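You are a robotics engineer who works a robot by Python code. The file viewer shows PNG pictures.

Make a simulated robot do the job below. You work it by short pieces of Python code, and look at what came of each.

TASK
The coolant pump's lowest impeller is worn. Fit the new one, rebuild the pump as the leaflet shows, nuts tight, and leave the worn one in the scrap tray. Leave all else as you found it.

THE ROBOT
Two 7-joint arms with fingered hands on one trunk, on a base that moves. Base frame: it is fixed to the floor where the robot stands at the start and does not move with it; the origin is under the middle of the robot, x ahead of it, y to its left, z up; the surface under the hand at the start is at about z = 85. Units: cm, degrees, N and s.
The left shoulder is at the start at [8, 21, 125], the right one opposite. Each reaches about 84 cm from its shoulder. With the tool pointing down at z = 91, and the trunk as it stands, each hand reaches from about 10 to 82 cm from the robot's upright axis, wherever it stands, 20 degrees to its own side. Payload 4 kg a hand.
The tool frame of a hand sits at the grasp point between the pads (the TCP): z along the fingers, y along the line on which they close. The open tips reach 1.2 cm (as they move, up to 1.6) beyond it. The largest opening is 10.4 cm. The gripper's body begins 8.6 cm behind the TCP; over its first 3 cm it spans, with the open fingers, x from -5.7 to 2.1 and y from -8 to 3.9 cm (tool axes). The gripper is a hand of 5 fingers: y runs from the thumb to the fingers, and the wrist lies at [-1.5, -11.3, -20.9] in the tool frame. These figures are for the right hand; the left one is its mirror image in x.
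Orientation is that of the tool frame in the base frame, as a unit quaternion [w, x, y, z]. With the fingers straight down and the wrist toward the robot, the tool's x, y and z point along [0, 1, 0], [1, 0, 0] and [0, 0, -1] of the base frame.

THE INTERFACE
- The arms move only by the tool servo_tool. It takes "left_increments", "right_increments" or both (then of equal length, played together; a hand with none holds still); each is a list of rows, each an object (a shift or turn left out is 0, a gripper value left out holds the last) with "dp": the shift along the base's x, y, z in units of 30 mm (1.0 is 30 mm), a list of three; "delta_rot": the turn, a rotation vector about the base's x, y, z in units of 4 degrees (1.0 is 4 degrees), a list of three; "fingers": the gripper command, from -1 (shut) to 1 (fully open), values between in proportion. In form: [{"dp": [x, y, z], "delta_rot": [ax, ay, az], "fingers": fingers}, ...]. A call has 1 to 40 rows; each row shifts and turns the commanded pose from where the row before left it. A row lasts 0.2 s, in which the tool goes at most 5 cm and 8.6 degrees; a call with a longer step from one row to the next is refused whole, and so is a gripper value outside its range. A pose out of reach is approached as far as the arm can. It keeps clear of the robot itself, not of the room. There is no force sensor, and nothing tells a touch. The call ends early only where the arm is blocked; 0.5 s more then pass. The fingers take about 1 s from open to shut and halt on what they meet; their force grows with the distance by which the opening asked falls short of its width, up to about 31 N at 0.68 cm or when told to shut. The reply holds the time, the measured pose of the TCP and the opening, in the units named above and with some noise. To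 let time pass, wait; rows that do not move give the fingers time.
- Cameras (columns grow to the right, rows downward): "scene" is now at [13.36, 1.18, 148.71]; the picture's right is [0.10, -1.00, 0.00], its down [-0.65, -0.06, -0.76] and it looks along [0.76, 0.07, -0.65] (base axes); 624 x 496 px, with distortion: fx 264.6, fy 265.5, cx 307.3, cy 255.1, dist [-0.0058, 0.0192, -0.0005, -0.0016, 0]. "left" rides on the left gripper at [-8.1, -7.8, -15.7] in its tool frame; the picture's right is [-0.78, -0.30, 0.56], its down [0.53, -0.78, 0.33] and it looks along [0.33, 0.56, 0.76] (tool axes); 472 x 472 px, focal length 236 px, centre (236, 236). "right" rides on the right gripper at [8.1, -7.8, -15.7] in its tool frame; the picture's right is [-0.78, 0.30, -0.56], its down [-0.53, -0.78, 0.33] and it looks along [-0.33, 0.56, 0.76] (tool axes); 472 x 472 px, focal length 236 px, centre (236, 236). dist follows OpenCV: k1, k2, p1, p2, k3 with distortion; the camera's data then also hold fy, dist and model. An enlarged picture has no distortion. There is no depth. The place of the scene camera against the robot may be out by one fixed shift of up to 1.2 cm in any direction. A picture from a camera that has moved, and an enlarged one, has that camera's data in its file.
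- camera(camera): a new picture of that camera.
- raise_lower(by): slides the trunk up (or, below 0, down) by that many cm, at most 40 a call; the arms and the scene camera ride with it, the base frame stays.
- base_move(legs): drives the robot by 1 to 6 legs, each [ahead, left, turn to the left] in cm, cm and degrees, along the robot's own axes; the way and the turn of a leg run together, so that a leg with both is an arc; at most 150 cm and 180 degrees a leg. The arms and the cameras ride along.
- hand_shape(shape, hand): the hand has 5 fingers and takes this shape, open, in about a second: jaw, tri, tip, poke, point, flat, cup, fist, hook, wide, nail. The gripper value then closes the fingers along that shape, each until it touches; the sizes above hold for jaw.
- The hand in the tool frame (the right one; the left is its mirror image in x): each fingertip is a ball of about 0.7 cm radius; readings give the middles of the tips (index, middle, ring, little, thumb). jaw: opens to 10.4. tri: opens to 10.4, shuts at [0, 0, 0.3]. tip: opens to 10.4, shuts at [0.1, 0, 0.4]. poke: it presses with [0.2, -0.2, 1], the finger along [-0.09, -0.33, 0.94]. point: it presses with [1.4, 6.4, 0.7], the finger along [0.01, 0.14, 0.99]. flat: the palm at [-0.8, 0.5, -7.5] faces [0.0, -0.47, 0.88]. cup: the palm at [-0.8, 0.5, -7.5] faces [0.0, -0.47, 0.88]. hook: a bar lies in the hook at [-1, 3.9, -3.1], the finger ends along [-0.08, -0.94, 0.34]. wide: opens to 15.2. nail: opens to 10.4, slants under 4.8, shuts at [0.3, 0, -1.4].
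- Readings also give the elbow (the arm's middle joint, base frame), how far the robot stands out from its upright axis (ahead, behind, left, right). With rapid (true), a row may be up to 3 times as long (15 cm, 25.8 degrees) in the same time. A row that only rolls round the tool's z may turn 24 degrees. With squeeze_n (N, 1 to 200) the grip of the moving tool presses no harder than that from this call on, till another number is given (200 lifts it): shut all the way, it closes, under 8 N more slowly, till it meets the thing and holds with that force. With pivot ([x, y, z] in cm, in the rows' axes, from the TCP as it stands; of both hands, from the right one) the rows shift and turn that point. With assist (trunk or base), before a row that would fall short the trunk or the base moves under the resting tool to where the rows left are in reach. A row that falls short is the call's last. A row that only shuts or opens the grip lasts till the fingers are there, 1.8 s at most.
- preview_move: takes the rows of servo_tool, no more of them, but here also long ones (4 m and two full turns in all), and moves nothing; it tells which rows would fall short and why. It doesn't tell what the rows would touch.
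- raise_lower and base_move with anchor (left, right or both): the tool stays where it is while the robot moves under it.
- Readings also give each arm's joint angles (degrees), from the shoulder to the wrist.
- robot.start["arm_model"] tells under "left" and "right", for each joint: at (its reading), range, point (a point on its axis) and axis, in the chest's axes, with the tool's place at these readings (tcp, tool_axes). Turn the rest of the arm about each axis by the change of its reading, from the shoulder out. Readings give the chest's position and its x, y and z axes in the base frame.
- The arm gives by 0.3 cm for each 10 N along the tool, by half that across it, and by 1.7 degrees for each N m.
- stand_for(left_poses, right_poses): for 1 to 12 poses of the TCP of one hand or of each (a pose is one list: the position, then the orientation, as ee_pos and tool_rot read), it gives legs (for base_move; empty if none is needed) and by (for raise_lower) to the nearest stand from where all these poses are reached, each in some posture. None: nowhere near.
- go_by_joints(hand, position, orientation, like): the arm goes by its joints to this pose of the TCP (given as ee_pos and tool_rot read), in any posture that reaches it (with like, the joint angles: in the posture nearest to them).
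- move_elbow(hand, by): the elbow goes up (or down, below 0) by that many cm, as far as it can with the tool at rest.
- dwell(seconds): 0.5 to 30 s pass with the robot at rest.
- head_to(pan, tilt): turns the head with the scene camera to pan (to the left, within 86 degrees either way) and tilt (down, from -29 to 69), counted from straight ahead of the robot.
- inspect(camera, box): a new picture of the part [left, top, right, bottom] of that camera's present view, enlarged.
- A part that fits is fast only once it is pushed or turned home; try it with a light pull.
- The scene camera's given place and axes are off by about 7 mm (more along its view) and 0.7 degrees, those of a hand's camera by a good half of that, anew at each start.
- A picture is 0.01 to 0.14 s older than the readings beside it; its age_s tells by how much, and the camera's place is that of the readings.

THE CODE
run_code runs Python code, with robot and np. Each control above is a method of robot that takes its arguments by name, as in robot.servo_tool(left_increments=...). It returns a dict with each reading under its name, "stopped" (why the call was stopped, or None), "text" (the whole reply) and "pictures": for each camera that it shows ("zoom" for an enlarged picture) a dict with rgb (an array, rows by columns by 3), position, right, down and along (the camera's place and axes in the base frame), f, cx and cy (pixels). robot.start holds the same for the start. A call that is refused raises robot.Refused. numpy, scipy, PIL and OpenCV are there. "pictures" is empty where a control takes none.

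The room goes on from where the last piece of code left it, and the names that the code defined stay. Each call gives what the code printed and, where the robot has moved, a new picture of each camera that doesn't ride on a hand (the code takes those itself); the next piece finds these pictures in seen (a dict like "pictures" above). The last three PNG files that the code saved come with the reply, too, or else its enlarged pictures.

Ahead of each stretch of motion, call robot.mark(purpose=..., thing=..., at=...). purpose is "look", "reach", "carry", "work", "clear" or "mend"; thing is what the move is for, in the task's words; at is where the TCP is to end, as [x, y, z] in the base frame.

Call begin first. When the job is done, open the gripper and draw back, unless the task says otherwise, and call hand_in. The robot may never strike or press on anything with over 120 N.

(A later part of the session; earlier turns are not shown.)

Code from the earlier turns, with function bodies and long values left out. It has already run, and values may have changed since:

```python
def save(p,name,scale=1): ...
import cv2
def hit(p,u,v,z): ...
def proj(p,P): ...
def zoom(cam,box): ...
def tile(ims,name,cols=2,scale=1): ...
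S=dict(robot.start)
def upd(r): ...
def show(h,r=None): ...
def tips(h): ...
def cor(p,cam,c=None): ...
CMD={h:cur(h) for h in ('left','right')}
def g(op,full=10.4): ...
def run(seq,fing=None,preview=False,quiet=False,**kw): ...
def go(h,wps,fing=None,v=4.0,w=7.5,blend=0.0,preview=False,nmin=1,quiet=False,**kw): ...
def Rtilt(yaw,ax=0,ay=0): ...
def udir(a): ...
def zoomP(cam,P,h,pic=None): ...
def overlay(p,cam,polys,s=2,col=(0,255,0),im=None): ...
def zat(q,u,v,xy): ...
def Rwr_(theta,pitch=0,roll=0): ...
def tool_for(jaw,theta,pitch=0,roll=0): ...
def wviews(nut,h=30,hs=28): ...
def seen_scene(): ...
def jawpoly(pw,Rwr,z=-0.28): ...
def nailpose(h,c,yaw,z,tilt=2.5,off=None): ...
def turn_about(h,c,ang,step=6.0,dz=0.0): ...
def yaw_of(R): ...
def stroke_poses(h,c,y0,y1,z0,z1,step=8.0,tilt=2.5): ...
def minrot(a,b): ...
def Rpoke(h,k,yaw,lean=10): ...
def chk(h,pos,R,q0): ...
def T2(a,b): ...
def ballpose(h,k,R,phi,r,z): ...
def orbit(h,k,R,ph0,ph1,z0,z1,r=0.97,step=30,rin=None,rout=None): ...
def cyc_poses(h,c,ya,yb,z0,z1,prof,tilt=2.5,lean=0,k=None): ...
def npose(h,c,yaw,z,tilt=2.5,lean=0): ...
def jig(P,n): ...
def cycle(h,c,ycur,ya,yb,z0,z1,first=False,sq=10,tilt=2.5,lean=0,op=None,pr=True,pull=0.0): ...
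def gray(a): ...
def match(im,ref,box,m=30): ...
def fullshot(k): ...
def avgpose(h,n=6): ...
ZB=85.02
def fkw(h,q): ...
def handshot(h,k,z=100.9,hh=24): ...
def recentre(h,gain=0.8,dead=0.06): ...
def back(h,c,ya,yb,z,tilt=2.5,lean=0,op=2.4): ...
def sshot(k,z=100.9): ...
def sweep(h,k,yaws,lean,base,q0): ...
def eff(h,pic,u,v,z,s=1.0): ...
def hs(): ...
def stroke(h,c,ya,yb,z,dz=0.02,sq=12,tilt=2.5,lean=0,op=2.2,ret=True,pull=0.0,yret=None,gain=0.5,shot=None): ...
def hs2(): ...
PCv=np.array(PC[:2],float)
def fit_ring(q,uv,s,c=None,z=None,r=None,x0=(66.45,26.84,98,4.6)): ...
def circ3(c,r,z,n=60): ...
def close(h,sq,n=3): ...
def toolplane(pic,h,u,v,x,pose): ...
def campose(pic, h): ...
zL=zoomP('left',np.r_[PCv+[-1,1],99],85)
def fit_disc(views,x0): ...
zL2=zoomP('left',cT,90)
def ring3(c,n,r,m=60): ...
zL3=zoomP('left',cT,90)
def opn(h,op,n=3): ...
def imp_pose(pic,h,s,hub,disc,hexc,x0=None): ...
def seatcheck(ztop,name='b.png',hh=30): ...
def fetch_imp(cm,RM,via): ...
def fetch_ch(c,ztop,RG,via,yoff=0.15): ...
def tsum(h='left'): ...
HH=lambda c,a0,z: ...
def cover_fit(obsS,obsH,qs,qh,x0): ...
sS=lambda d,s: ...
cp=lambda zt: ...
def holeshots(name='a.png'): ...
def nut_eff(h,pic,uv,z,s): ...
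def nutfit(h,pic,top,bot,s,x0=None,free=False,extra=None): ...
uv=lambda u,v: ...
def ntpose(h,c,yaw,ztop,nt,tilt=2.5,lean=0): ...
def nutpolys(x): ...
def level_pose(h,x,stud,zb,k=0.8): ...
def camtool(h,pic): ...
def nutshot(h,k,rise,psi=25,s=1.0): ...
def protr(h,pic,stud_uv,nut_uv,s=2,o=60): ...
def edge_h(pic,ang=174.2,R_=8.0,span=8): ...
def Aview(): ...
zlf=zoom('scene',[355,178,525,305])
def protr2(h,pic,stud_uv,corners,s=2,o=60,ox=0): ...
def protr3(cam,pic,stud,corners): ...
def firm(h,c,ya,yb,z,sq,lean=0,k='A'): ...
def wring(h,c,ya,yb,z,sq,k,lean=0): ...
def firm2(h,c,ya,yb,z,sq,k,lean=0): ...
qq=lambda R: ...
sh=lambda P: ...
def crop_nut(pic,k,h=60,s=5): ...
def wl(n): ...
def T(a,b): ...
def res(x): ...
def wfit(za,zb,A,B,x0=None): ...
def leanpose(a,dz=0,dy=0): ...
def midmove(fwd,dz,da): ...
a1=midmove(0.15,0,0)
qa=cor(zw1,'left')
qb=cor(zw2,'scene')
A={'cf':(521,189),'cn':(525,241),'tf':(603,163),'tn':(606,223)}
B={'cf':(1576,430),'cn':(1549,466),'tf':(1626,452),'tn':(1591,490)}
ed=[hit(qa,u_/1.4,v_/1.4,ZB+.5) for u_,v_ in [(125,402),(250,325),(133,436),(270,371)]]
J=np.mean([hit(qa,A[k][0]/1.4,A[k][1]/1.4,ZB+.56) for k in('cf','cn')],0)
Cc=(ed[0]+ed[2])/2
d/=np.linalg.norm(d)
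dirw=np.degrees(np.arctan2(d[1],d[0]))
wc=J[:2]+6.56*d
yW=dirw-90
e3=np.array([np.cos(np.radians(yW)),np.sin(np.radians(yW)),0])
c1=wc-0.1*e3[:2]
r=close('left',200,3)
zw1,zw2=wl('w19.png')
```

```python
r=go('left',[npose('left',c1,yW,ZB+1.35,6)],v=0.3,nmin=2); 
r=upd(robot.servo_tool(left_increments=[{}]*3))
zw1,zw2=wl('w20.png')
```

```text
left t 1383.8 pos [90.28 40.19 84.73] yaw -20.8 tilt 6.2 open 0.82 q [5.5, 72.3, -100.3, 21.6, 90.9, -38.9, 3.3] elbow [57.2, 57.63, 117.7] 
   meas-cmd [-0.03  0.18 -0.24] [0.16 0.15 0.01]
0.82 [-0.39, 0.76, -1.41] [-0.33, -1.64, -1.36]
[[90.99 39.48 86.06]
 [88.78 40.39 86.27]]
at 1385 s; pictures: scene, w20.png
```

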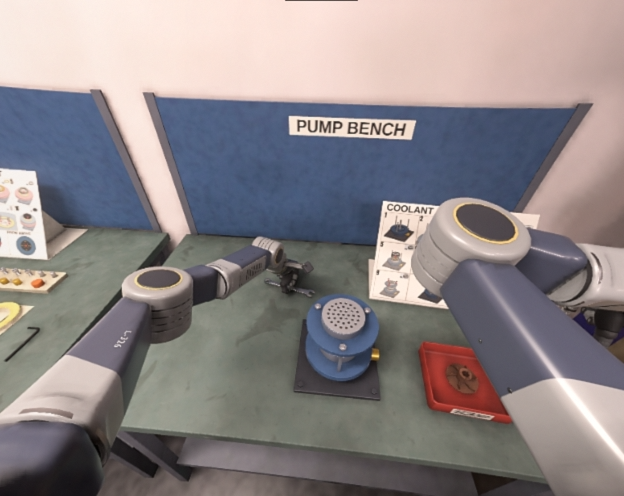

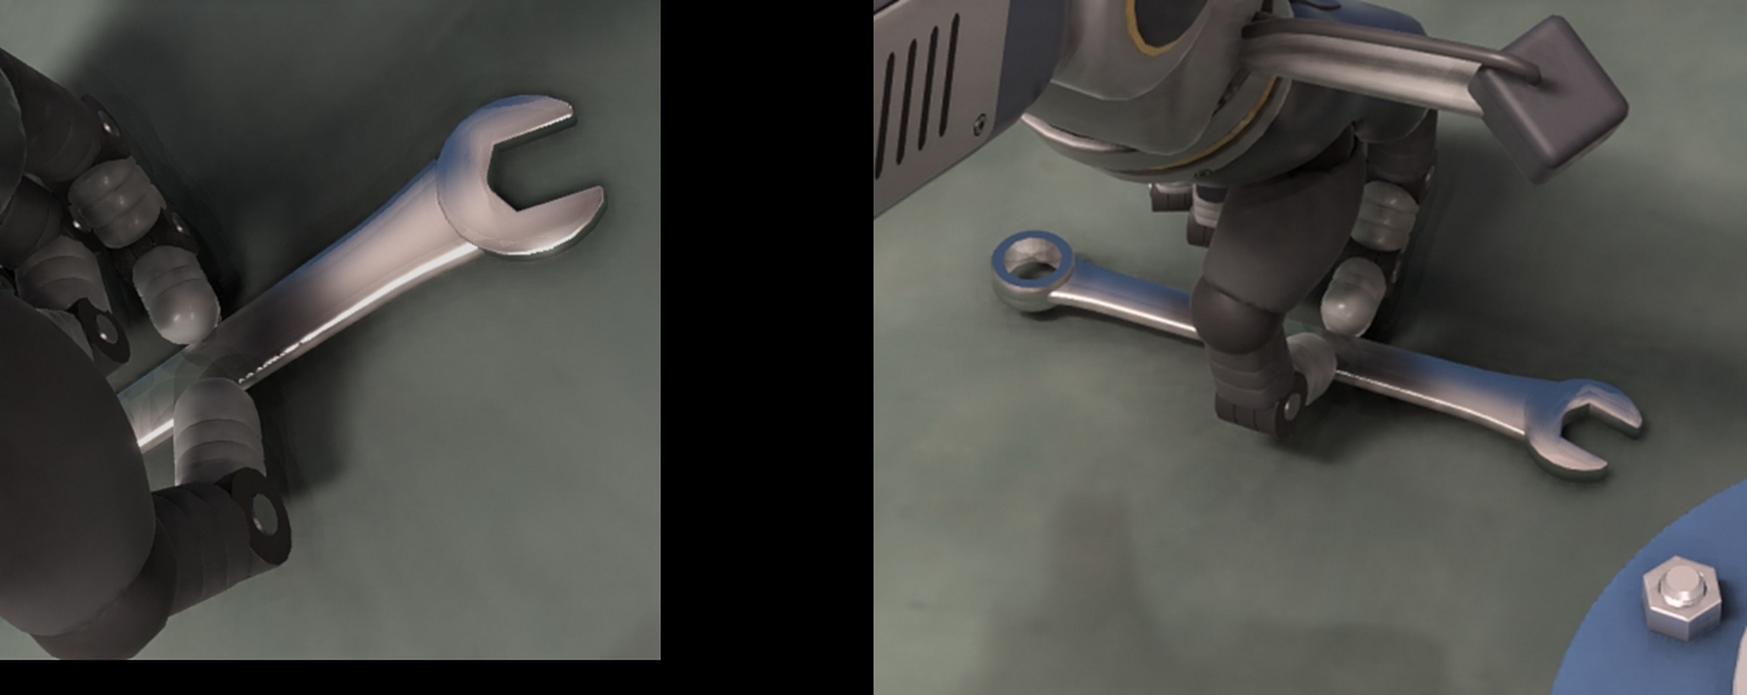

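```python
r=close('left',2,8); print(S['left_opening'])
zw1,zw2=wl('w21.png')
```

```text
0.94
0.94 [-0.42, 0.71, -1.39] [-0.13, -1.63, -1.47]
[[90.93 39.47 86.03]
 [88.87 40.57 86.37]]
at 1390 s; pictures: scene, w21.png
```

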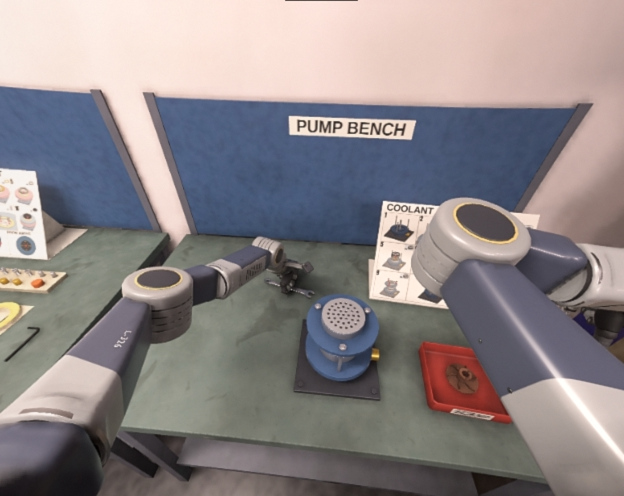

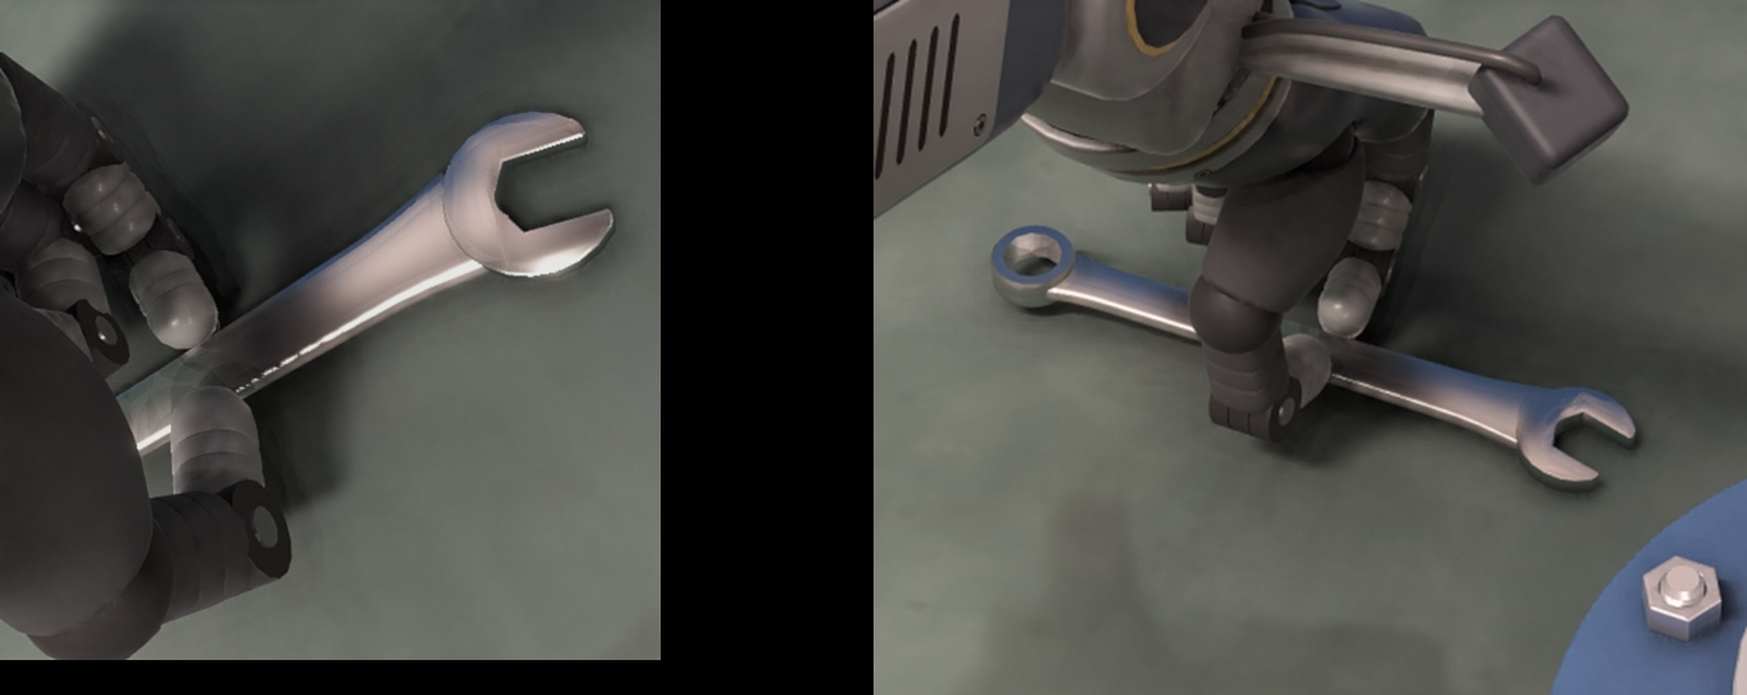

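```python
r=close('left',200,4); print(S['left_opening'])
zw1,zw2=wl('w22.png')
```

```text
0.01
0.01 [-0.43, 0.05, -1.37] [-0.11, -0.97, -1.67]
[[90.3  39.7  86.11]
 [89.5  40.34 86.51]]
at 1393 s; pictures: scene, w22.png
```

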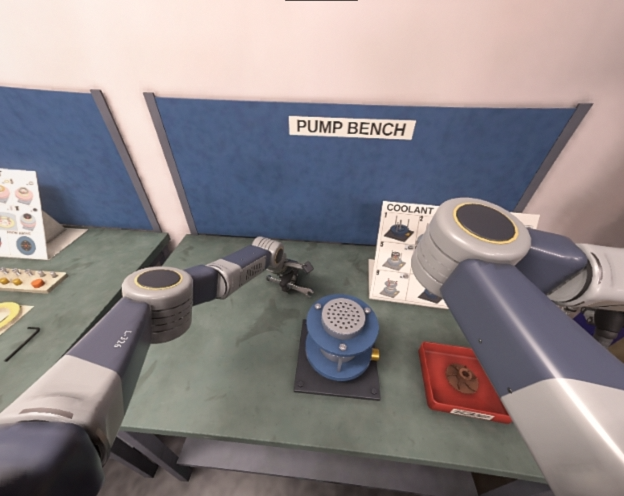

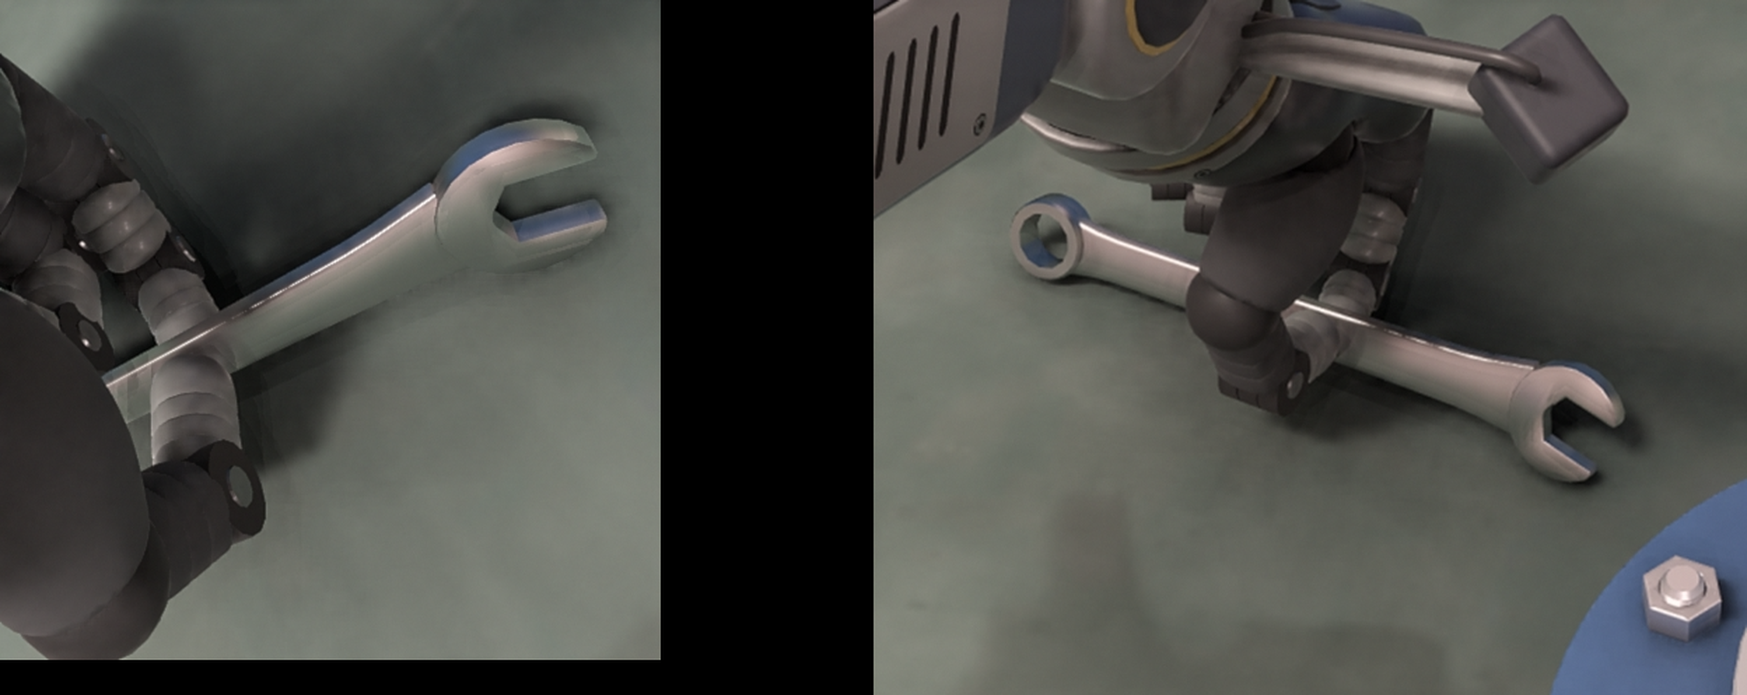

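```python
xw=wfit(zw1,zw2,{'cf':(502,188),'cn':(516,240),'tf':(596,153),'tn':(604,222)},{'cf':(1553,402),'cn':(1547,443),'tf':(1617,425),'tn':(1587,477),'ring':(1046,240)},[90,40,86.3,68,0,-70])
show('left'); print(CMD['left'][0])
```

```text
COM [90.29 39.83 86.17] dir 62.2 pitch 2.5 roll -63.3 res 9.0 tips in wrench [array([-0.11,  0.03, -0.09]), array([0.07, 0.11, 1.  ])]
left t 1392.9 pos [90.27 40.17 84.75] yaw -20.8 tilt 6.2 open 0.01 q [5.4, 72.3, -100.3, 21.5, 90.9, -38.9, 3.2] elbow [57.2, 57.63, 117.7] 
[90.31 40.01 84.97]
at 1393 s; pictures: none, as the robot has not moved
```

```python
MO=np.array([-0.27,-0.46,-1.52])
def mpose(c,yaw,z,tilt): 
    R=Rtilt(yaw,tilt,0); return np.r_[c[:2],z]-R@MO,R
p,R=CMD['left']; m0=p+R@MO; print(m0)
cE=np.array([91.9,38.9]); yE=-14
wps=[mpose(m0[:2]+[0.1,0],-20.8,ZB+2.0,4),mpose(cE-[0.3,-0.2],yE-1,ZB+2.3,-20),mpose(cE,yE,ZB+1.75,-26)]
robot.mark(purpose='mend',thing='wrench',at=list(wps[-1][0]))
r=go('left',wps,v=0.6,w=4.5,blend=0.5)
zw1,zw2=wl('w23.png')
```

```text
[89.93 39.87 86.53]
left t 1396.4 pos [93.07 38.77 85.36] yaw -14.2 tilt 25.5 open 0.01 q [17.6, 59.6, -93.7, 43.2, -5.9, -20.6, 86.2] elbow [53.5, 63.51, 111.44] 
   meas-cmd [ 0.06 -0.13 -0.25] [ 0.15  0.44 -0.16]
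0.01 [-0.56, 0.16, -1.48] [-0.23, -1.08, -1.71]
[[92.45 38.35 86.76]
 [91.35 38.96 86.44]]
at 1397 s; pictures: scene, w23.png
```

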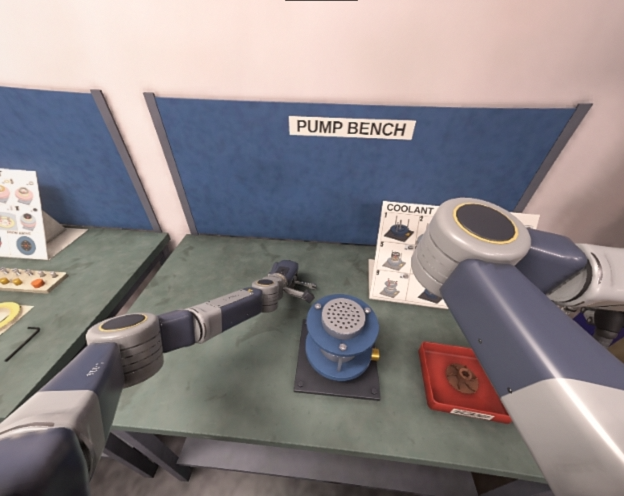

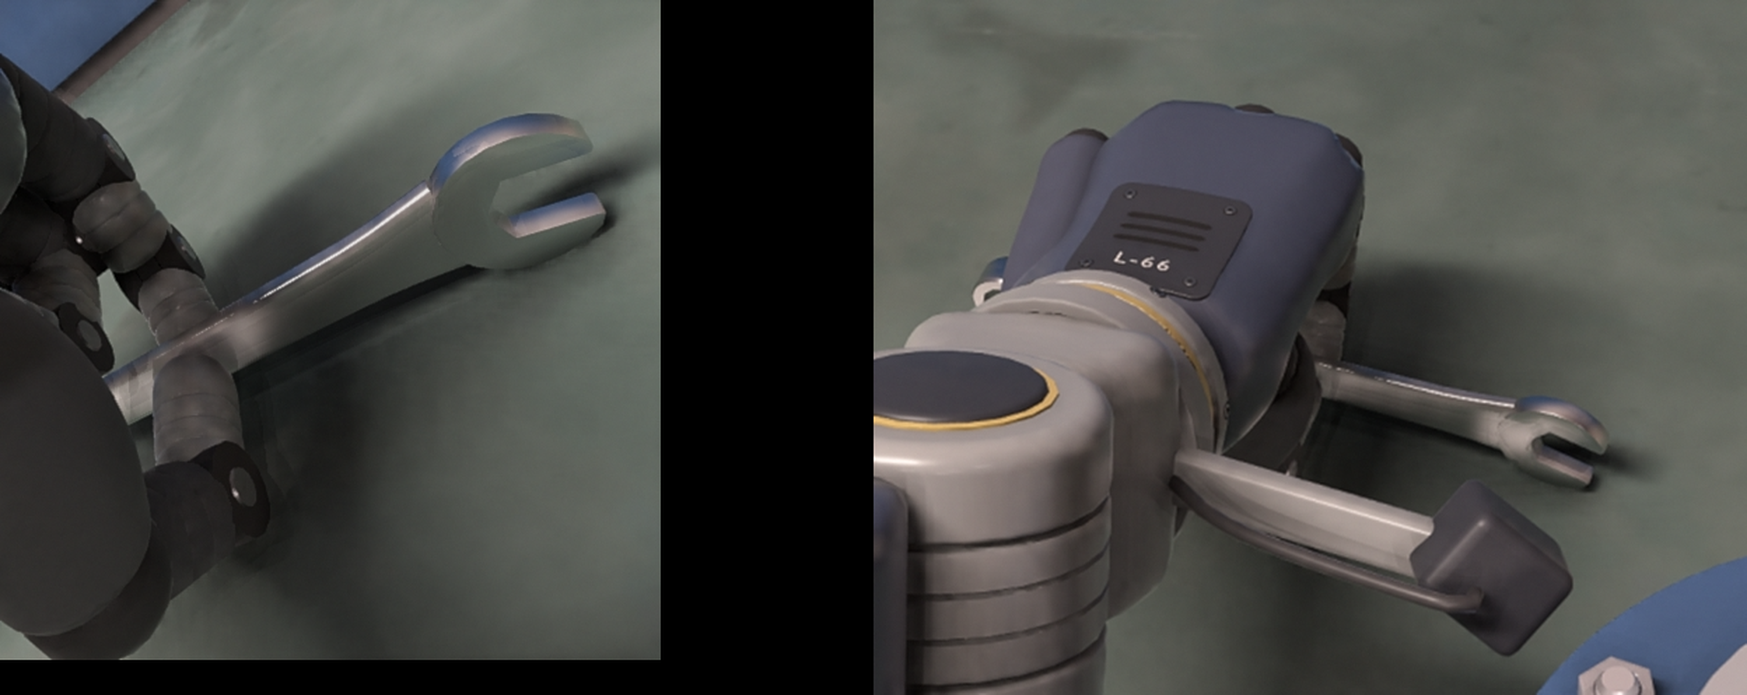

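```python
e3=np.array([np.cos(np.radians(yE)),np.sin(np.radians(yE)),0]); E=e3[:2]
seq=[mpose(cE-f*E,yE,ZB+h,t) for f,h,t in [(0.3,1.7,-26),(1.0,1.72,-23),(1.8,1.7,-18),(2.5,1.75,-13),(2.9,2.3,-10),(3.0,3.6,-8),(3.0,5.0,-8),(3.0,5.6,-8)]]
robot.mark(purpose='clear',thing='wrench',at=list(seq[-1][0]))
r=run({'left':seq},{'left':[None,g(2.6)]})
zl_=robot.camera(camera='left')['pictures']['left']; zw1=zoom('left',[150,130,400,380]); zw2=zoomP('scene',[90,39.5,85.4],34)
tile([zw1,zw2],'w24.png',2,1.4)
```

```text
left t 1399.0 pos [89.73 39.61 89.04] yaw -14.2 tilt 7.7 open 2.73 q [17.8, 77.9, -112.1, 51.0, 55.0, -29.3, 54.8] elbow [56.63, 63.61, 120.95] 
   meas-cmd [ 0.03 -0.12 -0.14] [-0.11  0.33 -0.18]
at 1399 s; pictures: scene, w24.png
```

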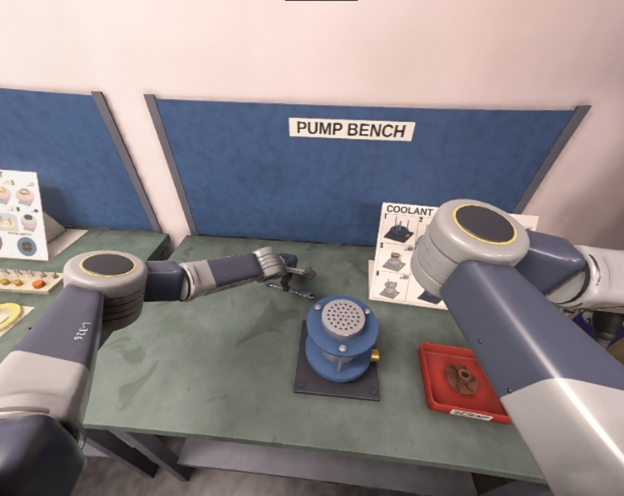

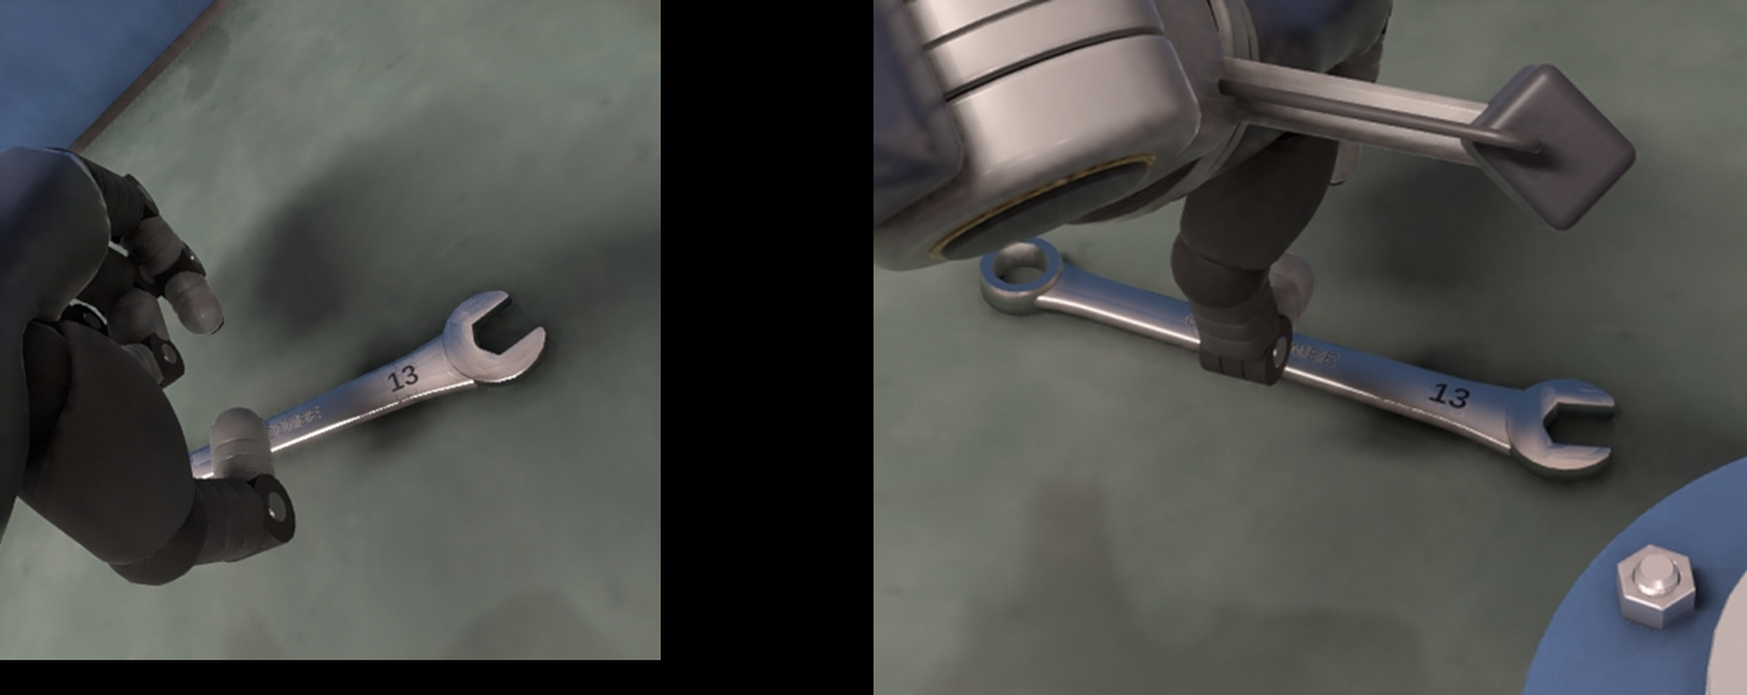

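```python
qb=cor(zw2,'scene')
Jn=hit(qb,1565/1.4-624,425/1.4,ZB+.56); Rn=hit(qb,1021/1.4-624,262/1.4,ZB+.86); print(Jn,Rn,np.degrees(np.arctan2(*(Rn-Jn)[[1,0]])))
p0_=robot.start['pictures']['scene']; im=cv2.resize(p0_['rgb'].astype(np.uint8),None,fx=3,fy=3,interpolation=cv2.INTER_CUBIC)
for P in (Jn,Rn):
    u_,v_=proj(cor(p0_,'scene'),P)[0]; cv2.circle(im,(int(u_*3+1),int(v_*3+1)),3,(255,0,0),-1)
save({'rgb':im},'f0.png',0.85)
print([(k,globals()[k]['rgb'].shape) for k in ['zL','zL2','zL3','zlf','z1_before']])
tile([zL,zL2,zL3,zlf],'f1.png',2,1.3)
```

```text
[87.31 33.23 85.58] [92.59 47.24 85.88] 69.35579003954325
[('zL', (472, 472, 3)), ('zL2', (472, 472, 3)), ('zL3', (472, 472, 3)), ('zlf', (497, 624, 3)), ('z1_before', (472, 472, 3))]
at 1399 s; pictures: f0.png, f1.png
```

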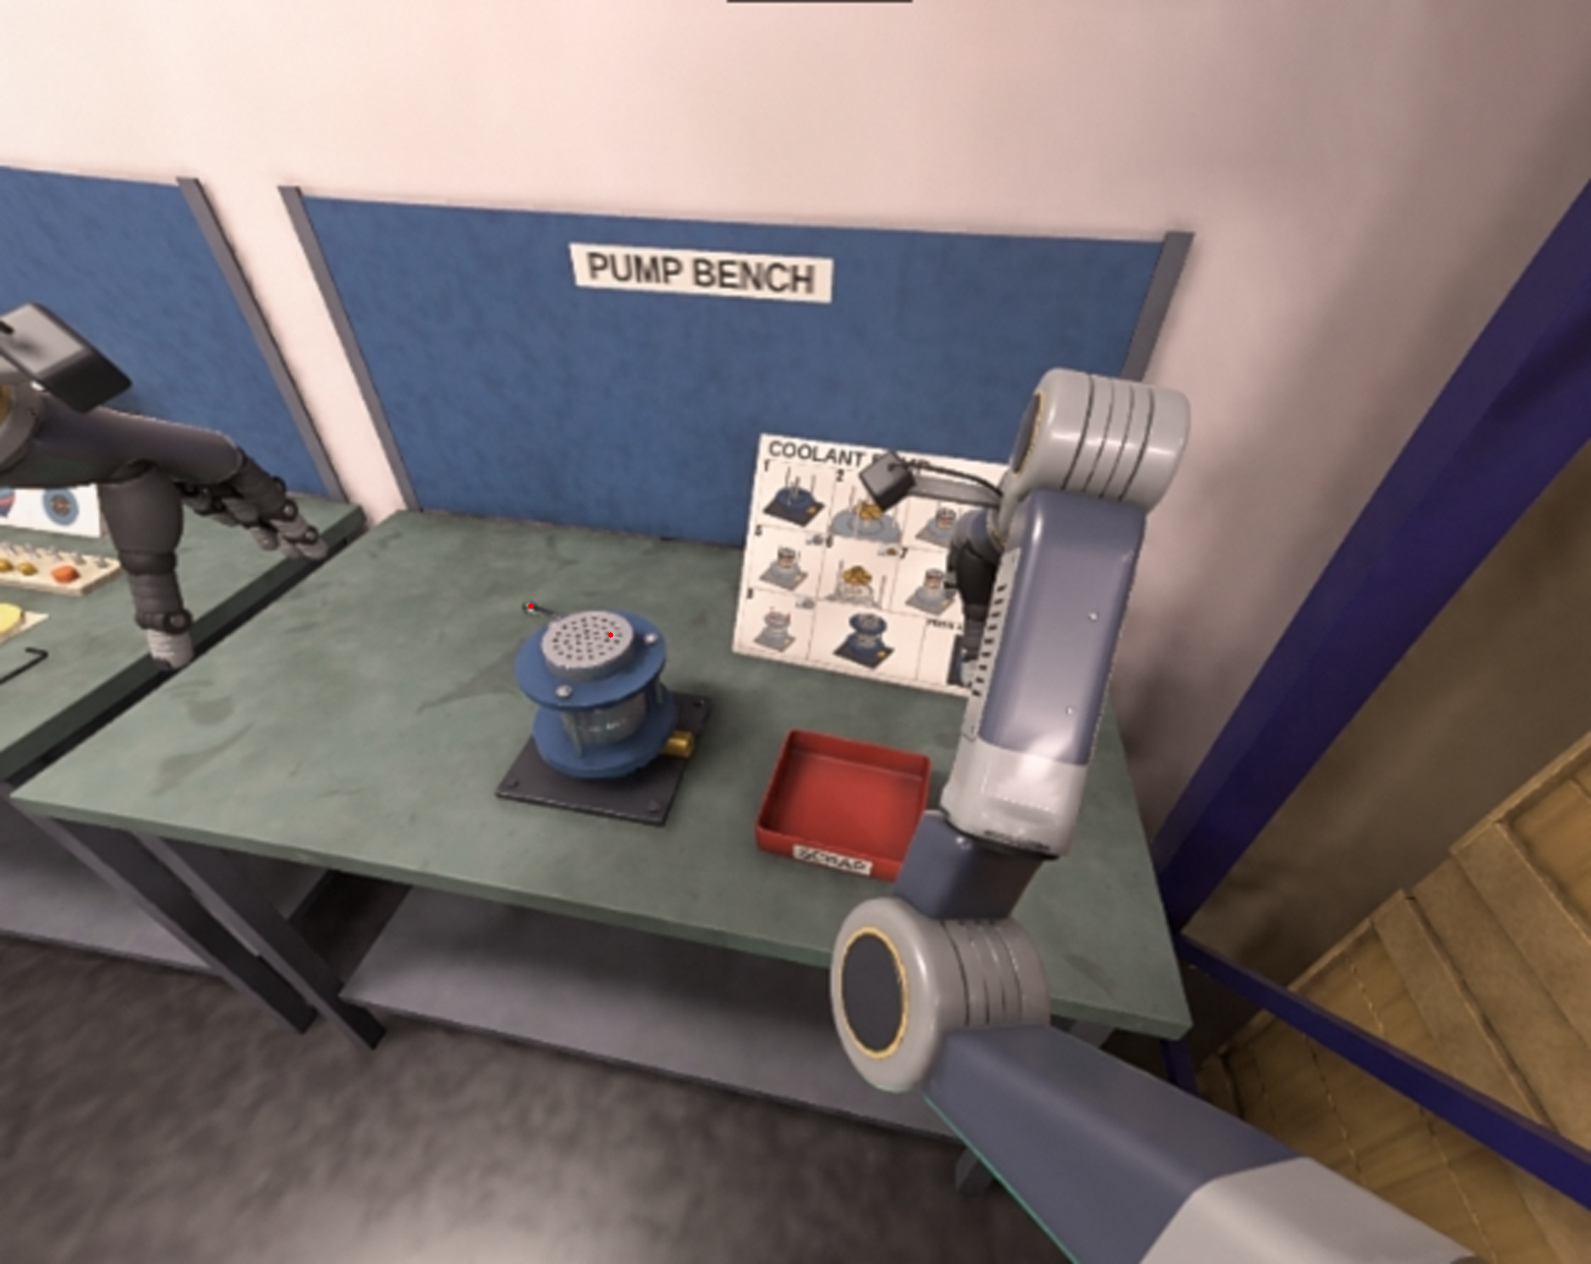

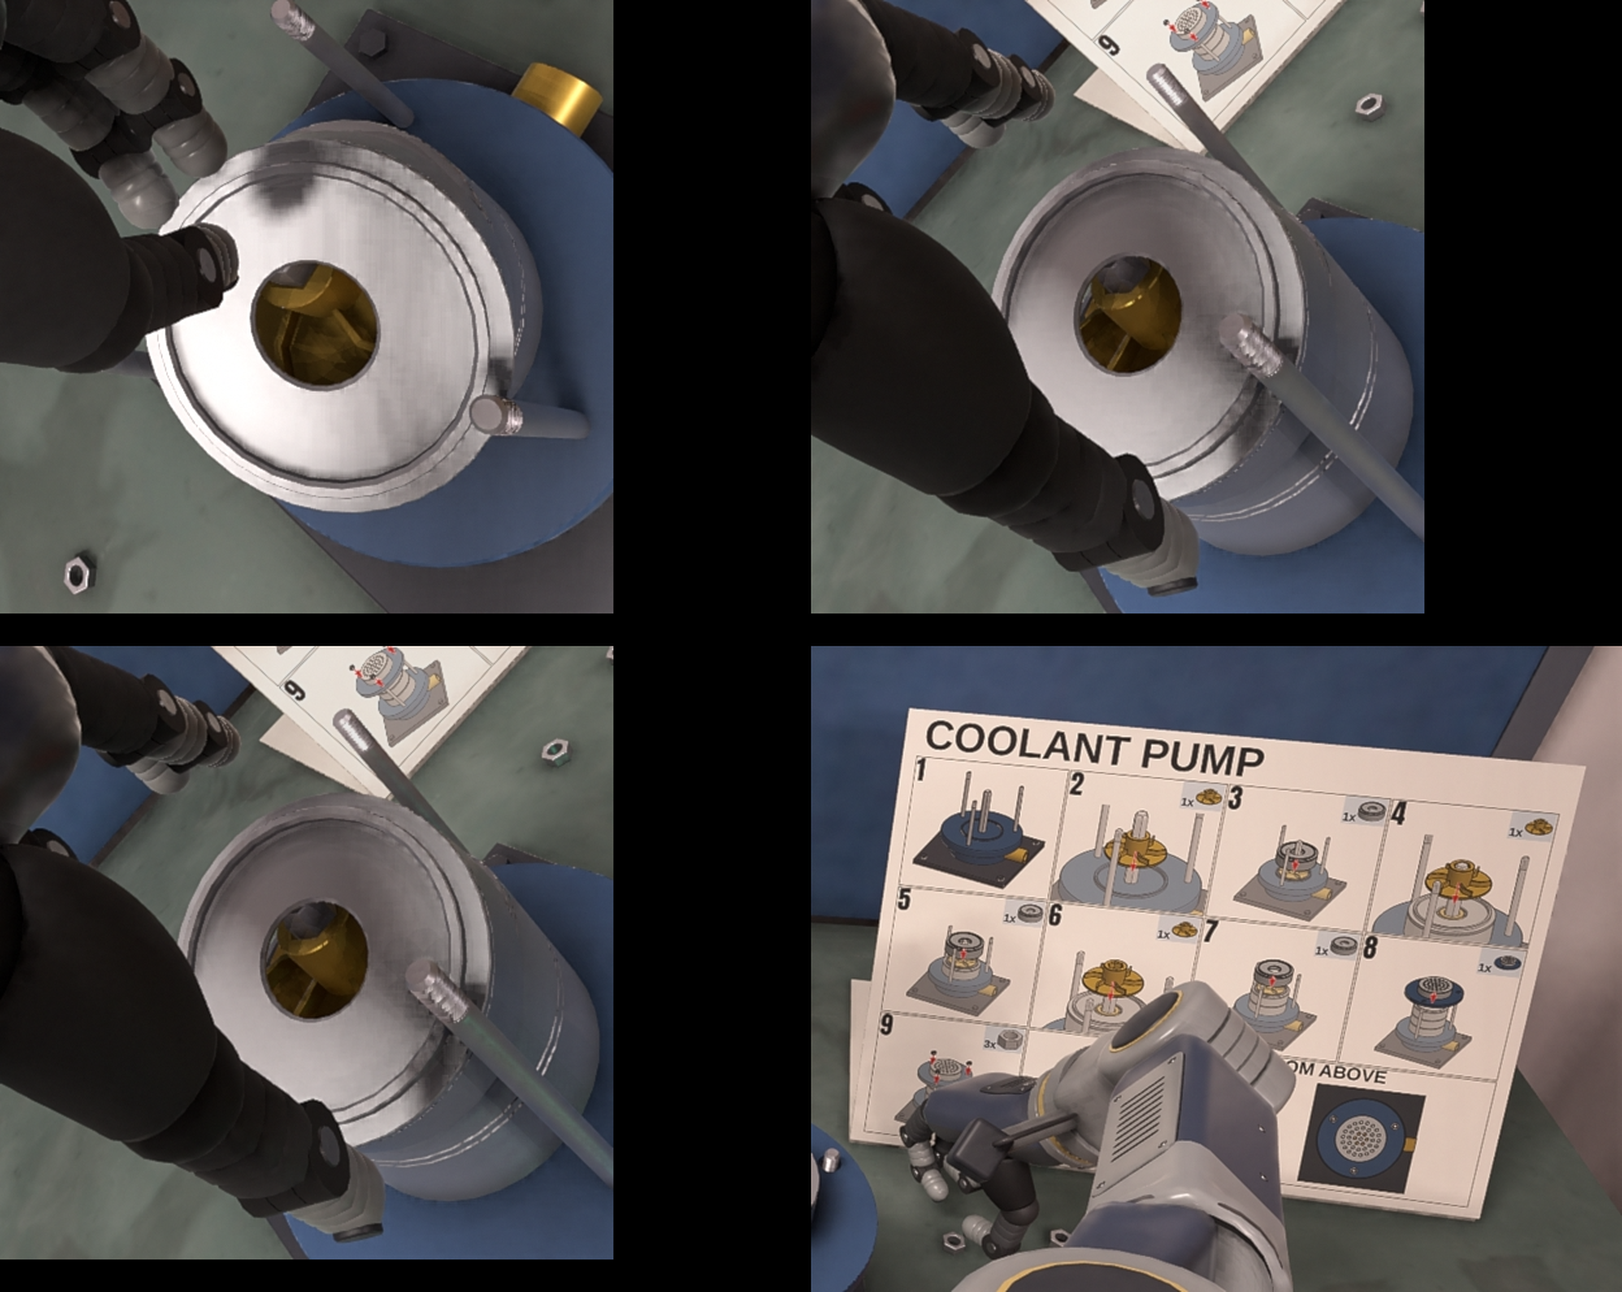

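```python
wps=[(np.array([87,43,97.]),Rtilt(-18,-8,0)),(np.array([68,58,106.]),Rtilt(-25,-10,0))]
pr_=go('left',wps,fing=1.0,v=4,w=6,blend=1.0,preview=True)
if 'every row is in reach' in pr_['text']:
    robot.mark(purpose='clear',thing='wrench',at=[68,58,106])
    r=go('left',wps,fing=1.0,v=4,w=6,blend=1.0)
zA_=zoomP('scene',[PCv[0],PCv[1],96],48); zB_=zoomP('scene',[60.3,-2.6,86],48); zC2=zoomP('scene',[90,40,85.4],40); zD=zoomP('scene',[PCv[0],PCv[1],101],38)
tile([zA_,zB_,zC2,zD],'f2.png',2,1.3)
```

```text
11 rows: every row is in reach
left fingertips at the last pose, as now bent (base frame): [[69.5, 57.1, 107.6], [67.4, 59.4, 110.4], [67.7, 61.0, 111.2], [67.9, 62.1, 111.8], [65.9, 58.9, 107.0]]
left t 1404.1 pos [ 68.1   58.21 105.81] yaw -25.2 tilt 9.8 open 9.85 q [82.0, 103.7, -101.8, 115.5, 79.3, -28.6, 24.1] elbow [33.25, 84.31, 133.24] 
   meas-cmd [ 0.1   0.21 -0.19] [ 0.33  0.03 -0.15]
at 1405 s; pictures: scene, f2.png
```

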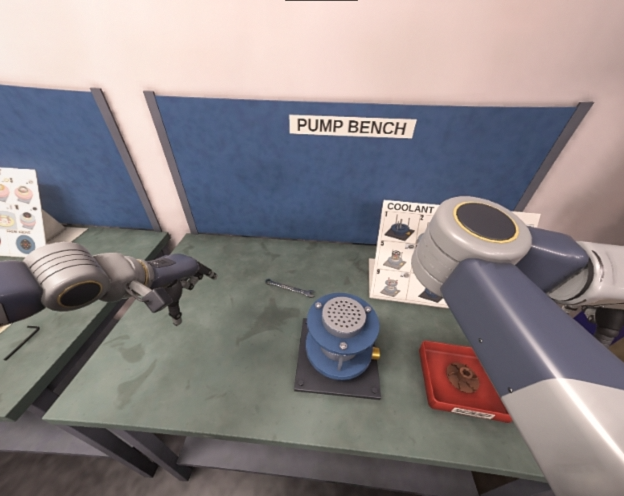

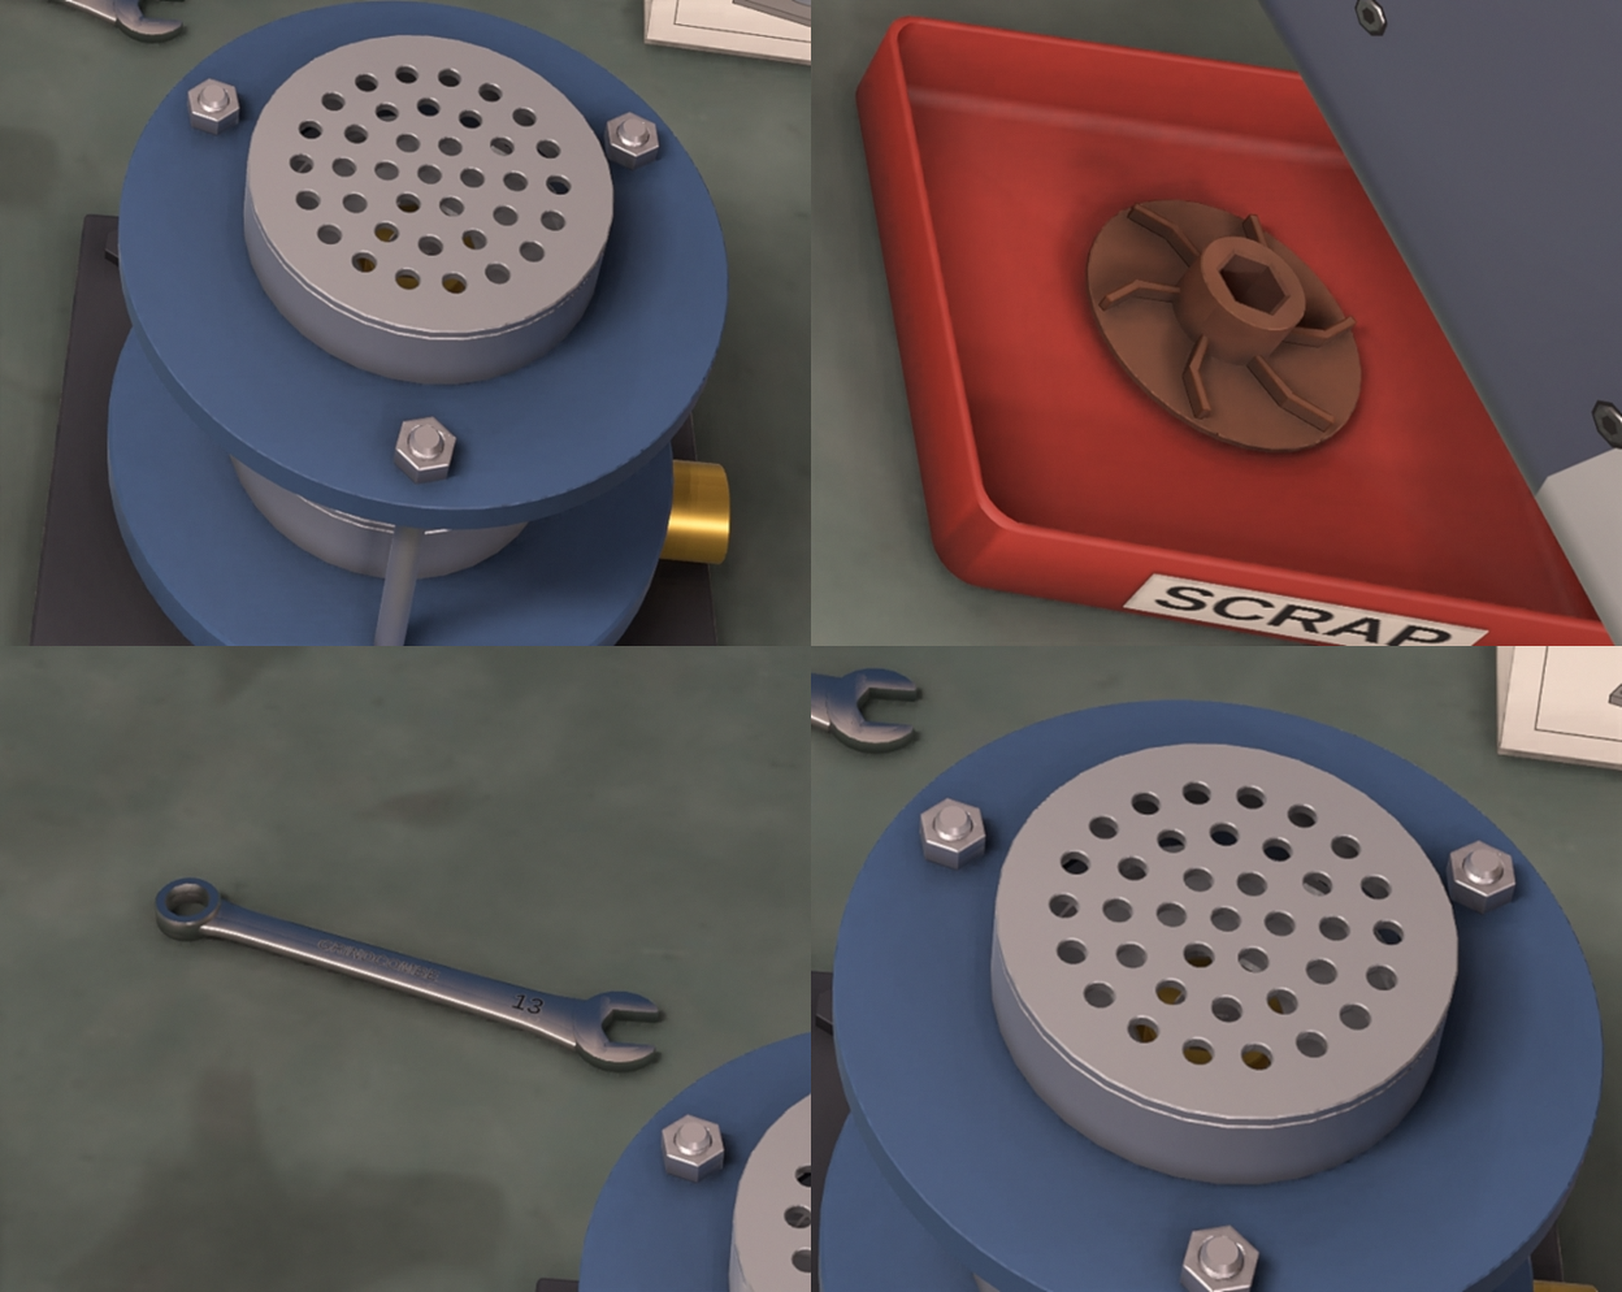

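```python
ps=robot.camera(camera='scene')['pictures']['scene']; q0=cor(robot.start['pictures']['scene'],'scene'); q1=cor(ps,'scene')
k=3*0.85
pts={'tray FL':((758,826),88.0),'tray BL':((792,732),88.0),'leaflet BL':((733,652),85.3),'plate FL':((497,792),86.2),'plate FR':((665,820),86.2)}
im=cv2.resize(ps['rgb'].astype(np.uint8),None,fx=3,fy=3,interpolation=cv2.INTER_CUBIC)
for n,((u_,v_),zz) in pts.items():
    P=hit(q0,u_/k,v_/k,zz); a_,b_=proj(q1,P)[0]; cv2.circle(im,(int(a_*3+1),int(b_*3+1)),4,(0,255,0),-1); print(n,P)
save({'rgb':im[560:1400,700:1872]},'f3.png',1.2); show('left'); show('right')
```

```text
tray FL [54.85  7.25 88.  ]
tray BL [68.63  4.8  88.  ]
leaflet BL [85.75 14.72 85.3 ]
plate FL [57.63 37.39 86.2 ]
plate FR [55.85 17.65 86.2 ]
left t 1404.1 pos [ 68.1   58.21 105.81] yaw -25.2 tilt 9.8 open 9.85 q [82.0, 103.7, -101.8, 115.5, 79.3, -28.6, 24.1] elbow [33.25, 84.31, 133.24] 
right t 1404.1 pos [ 59.36 -15.25 107.05] yaw -25.3 tilt 2.7 open 9.56 q [-8.7, 99.1, 92.2, 97.9, -65.6, -75.5, -74.8] elbow [53.57, 17.59, 130.53]
at 1407 s; pictures: f3.png
```

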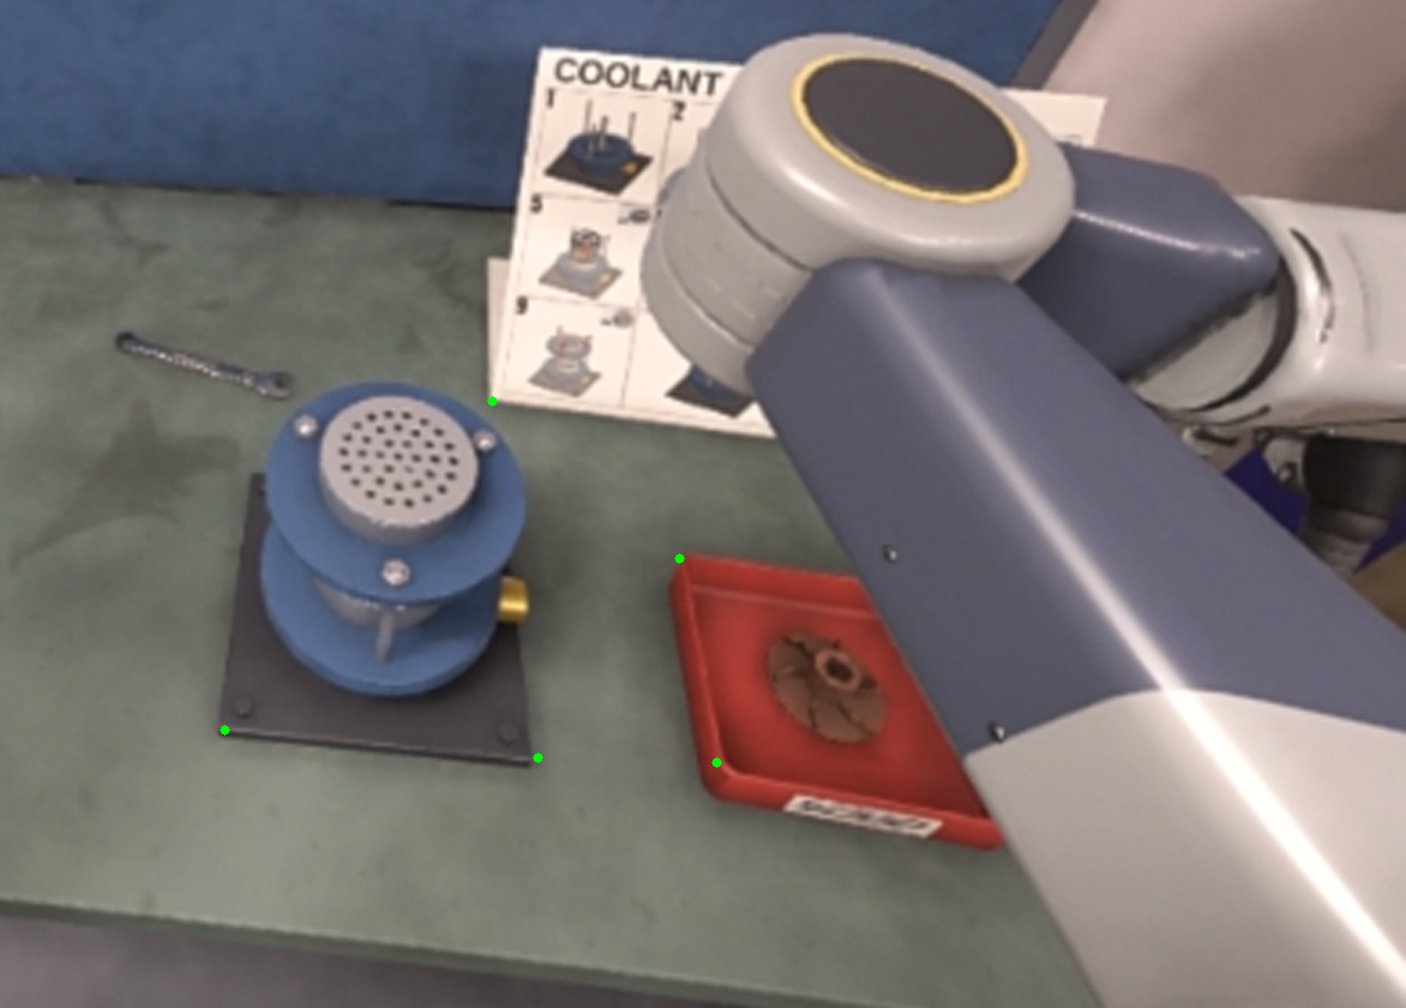

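Request:
hand_in()

```text
Handed in.
```

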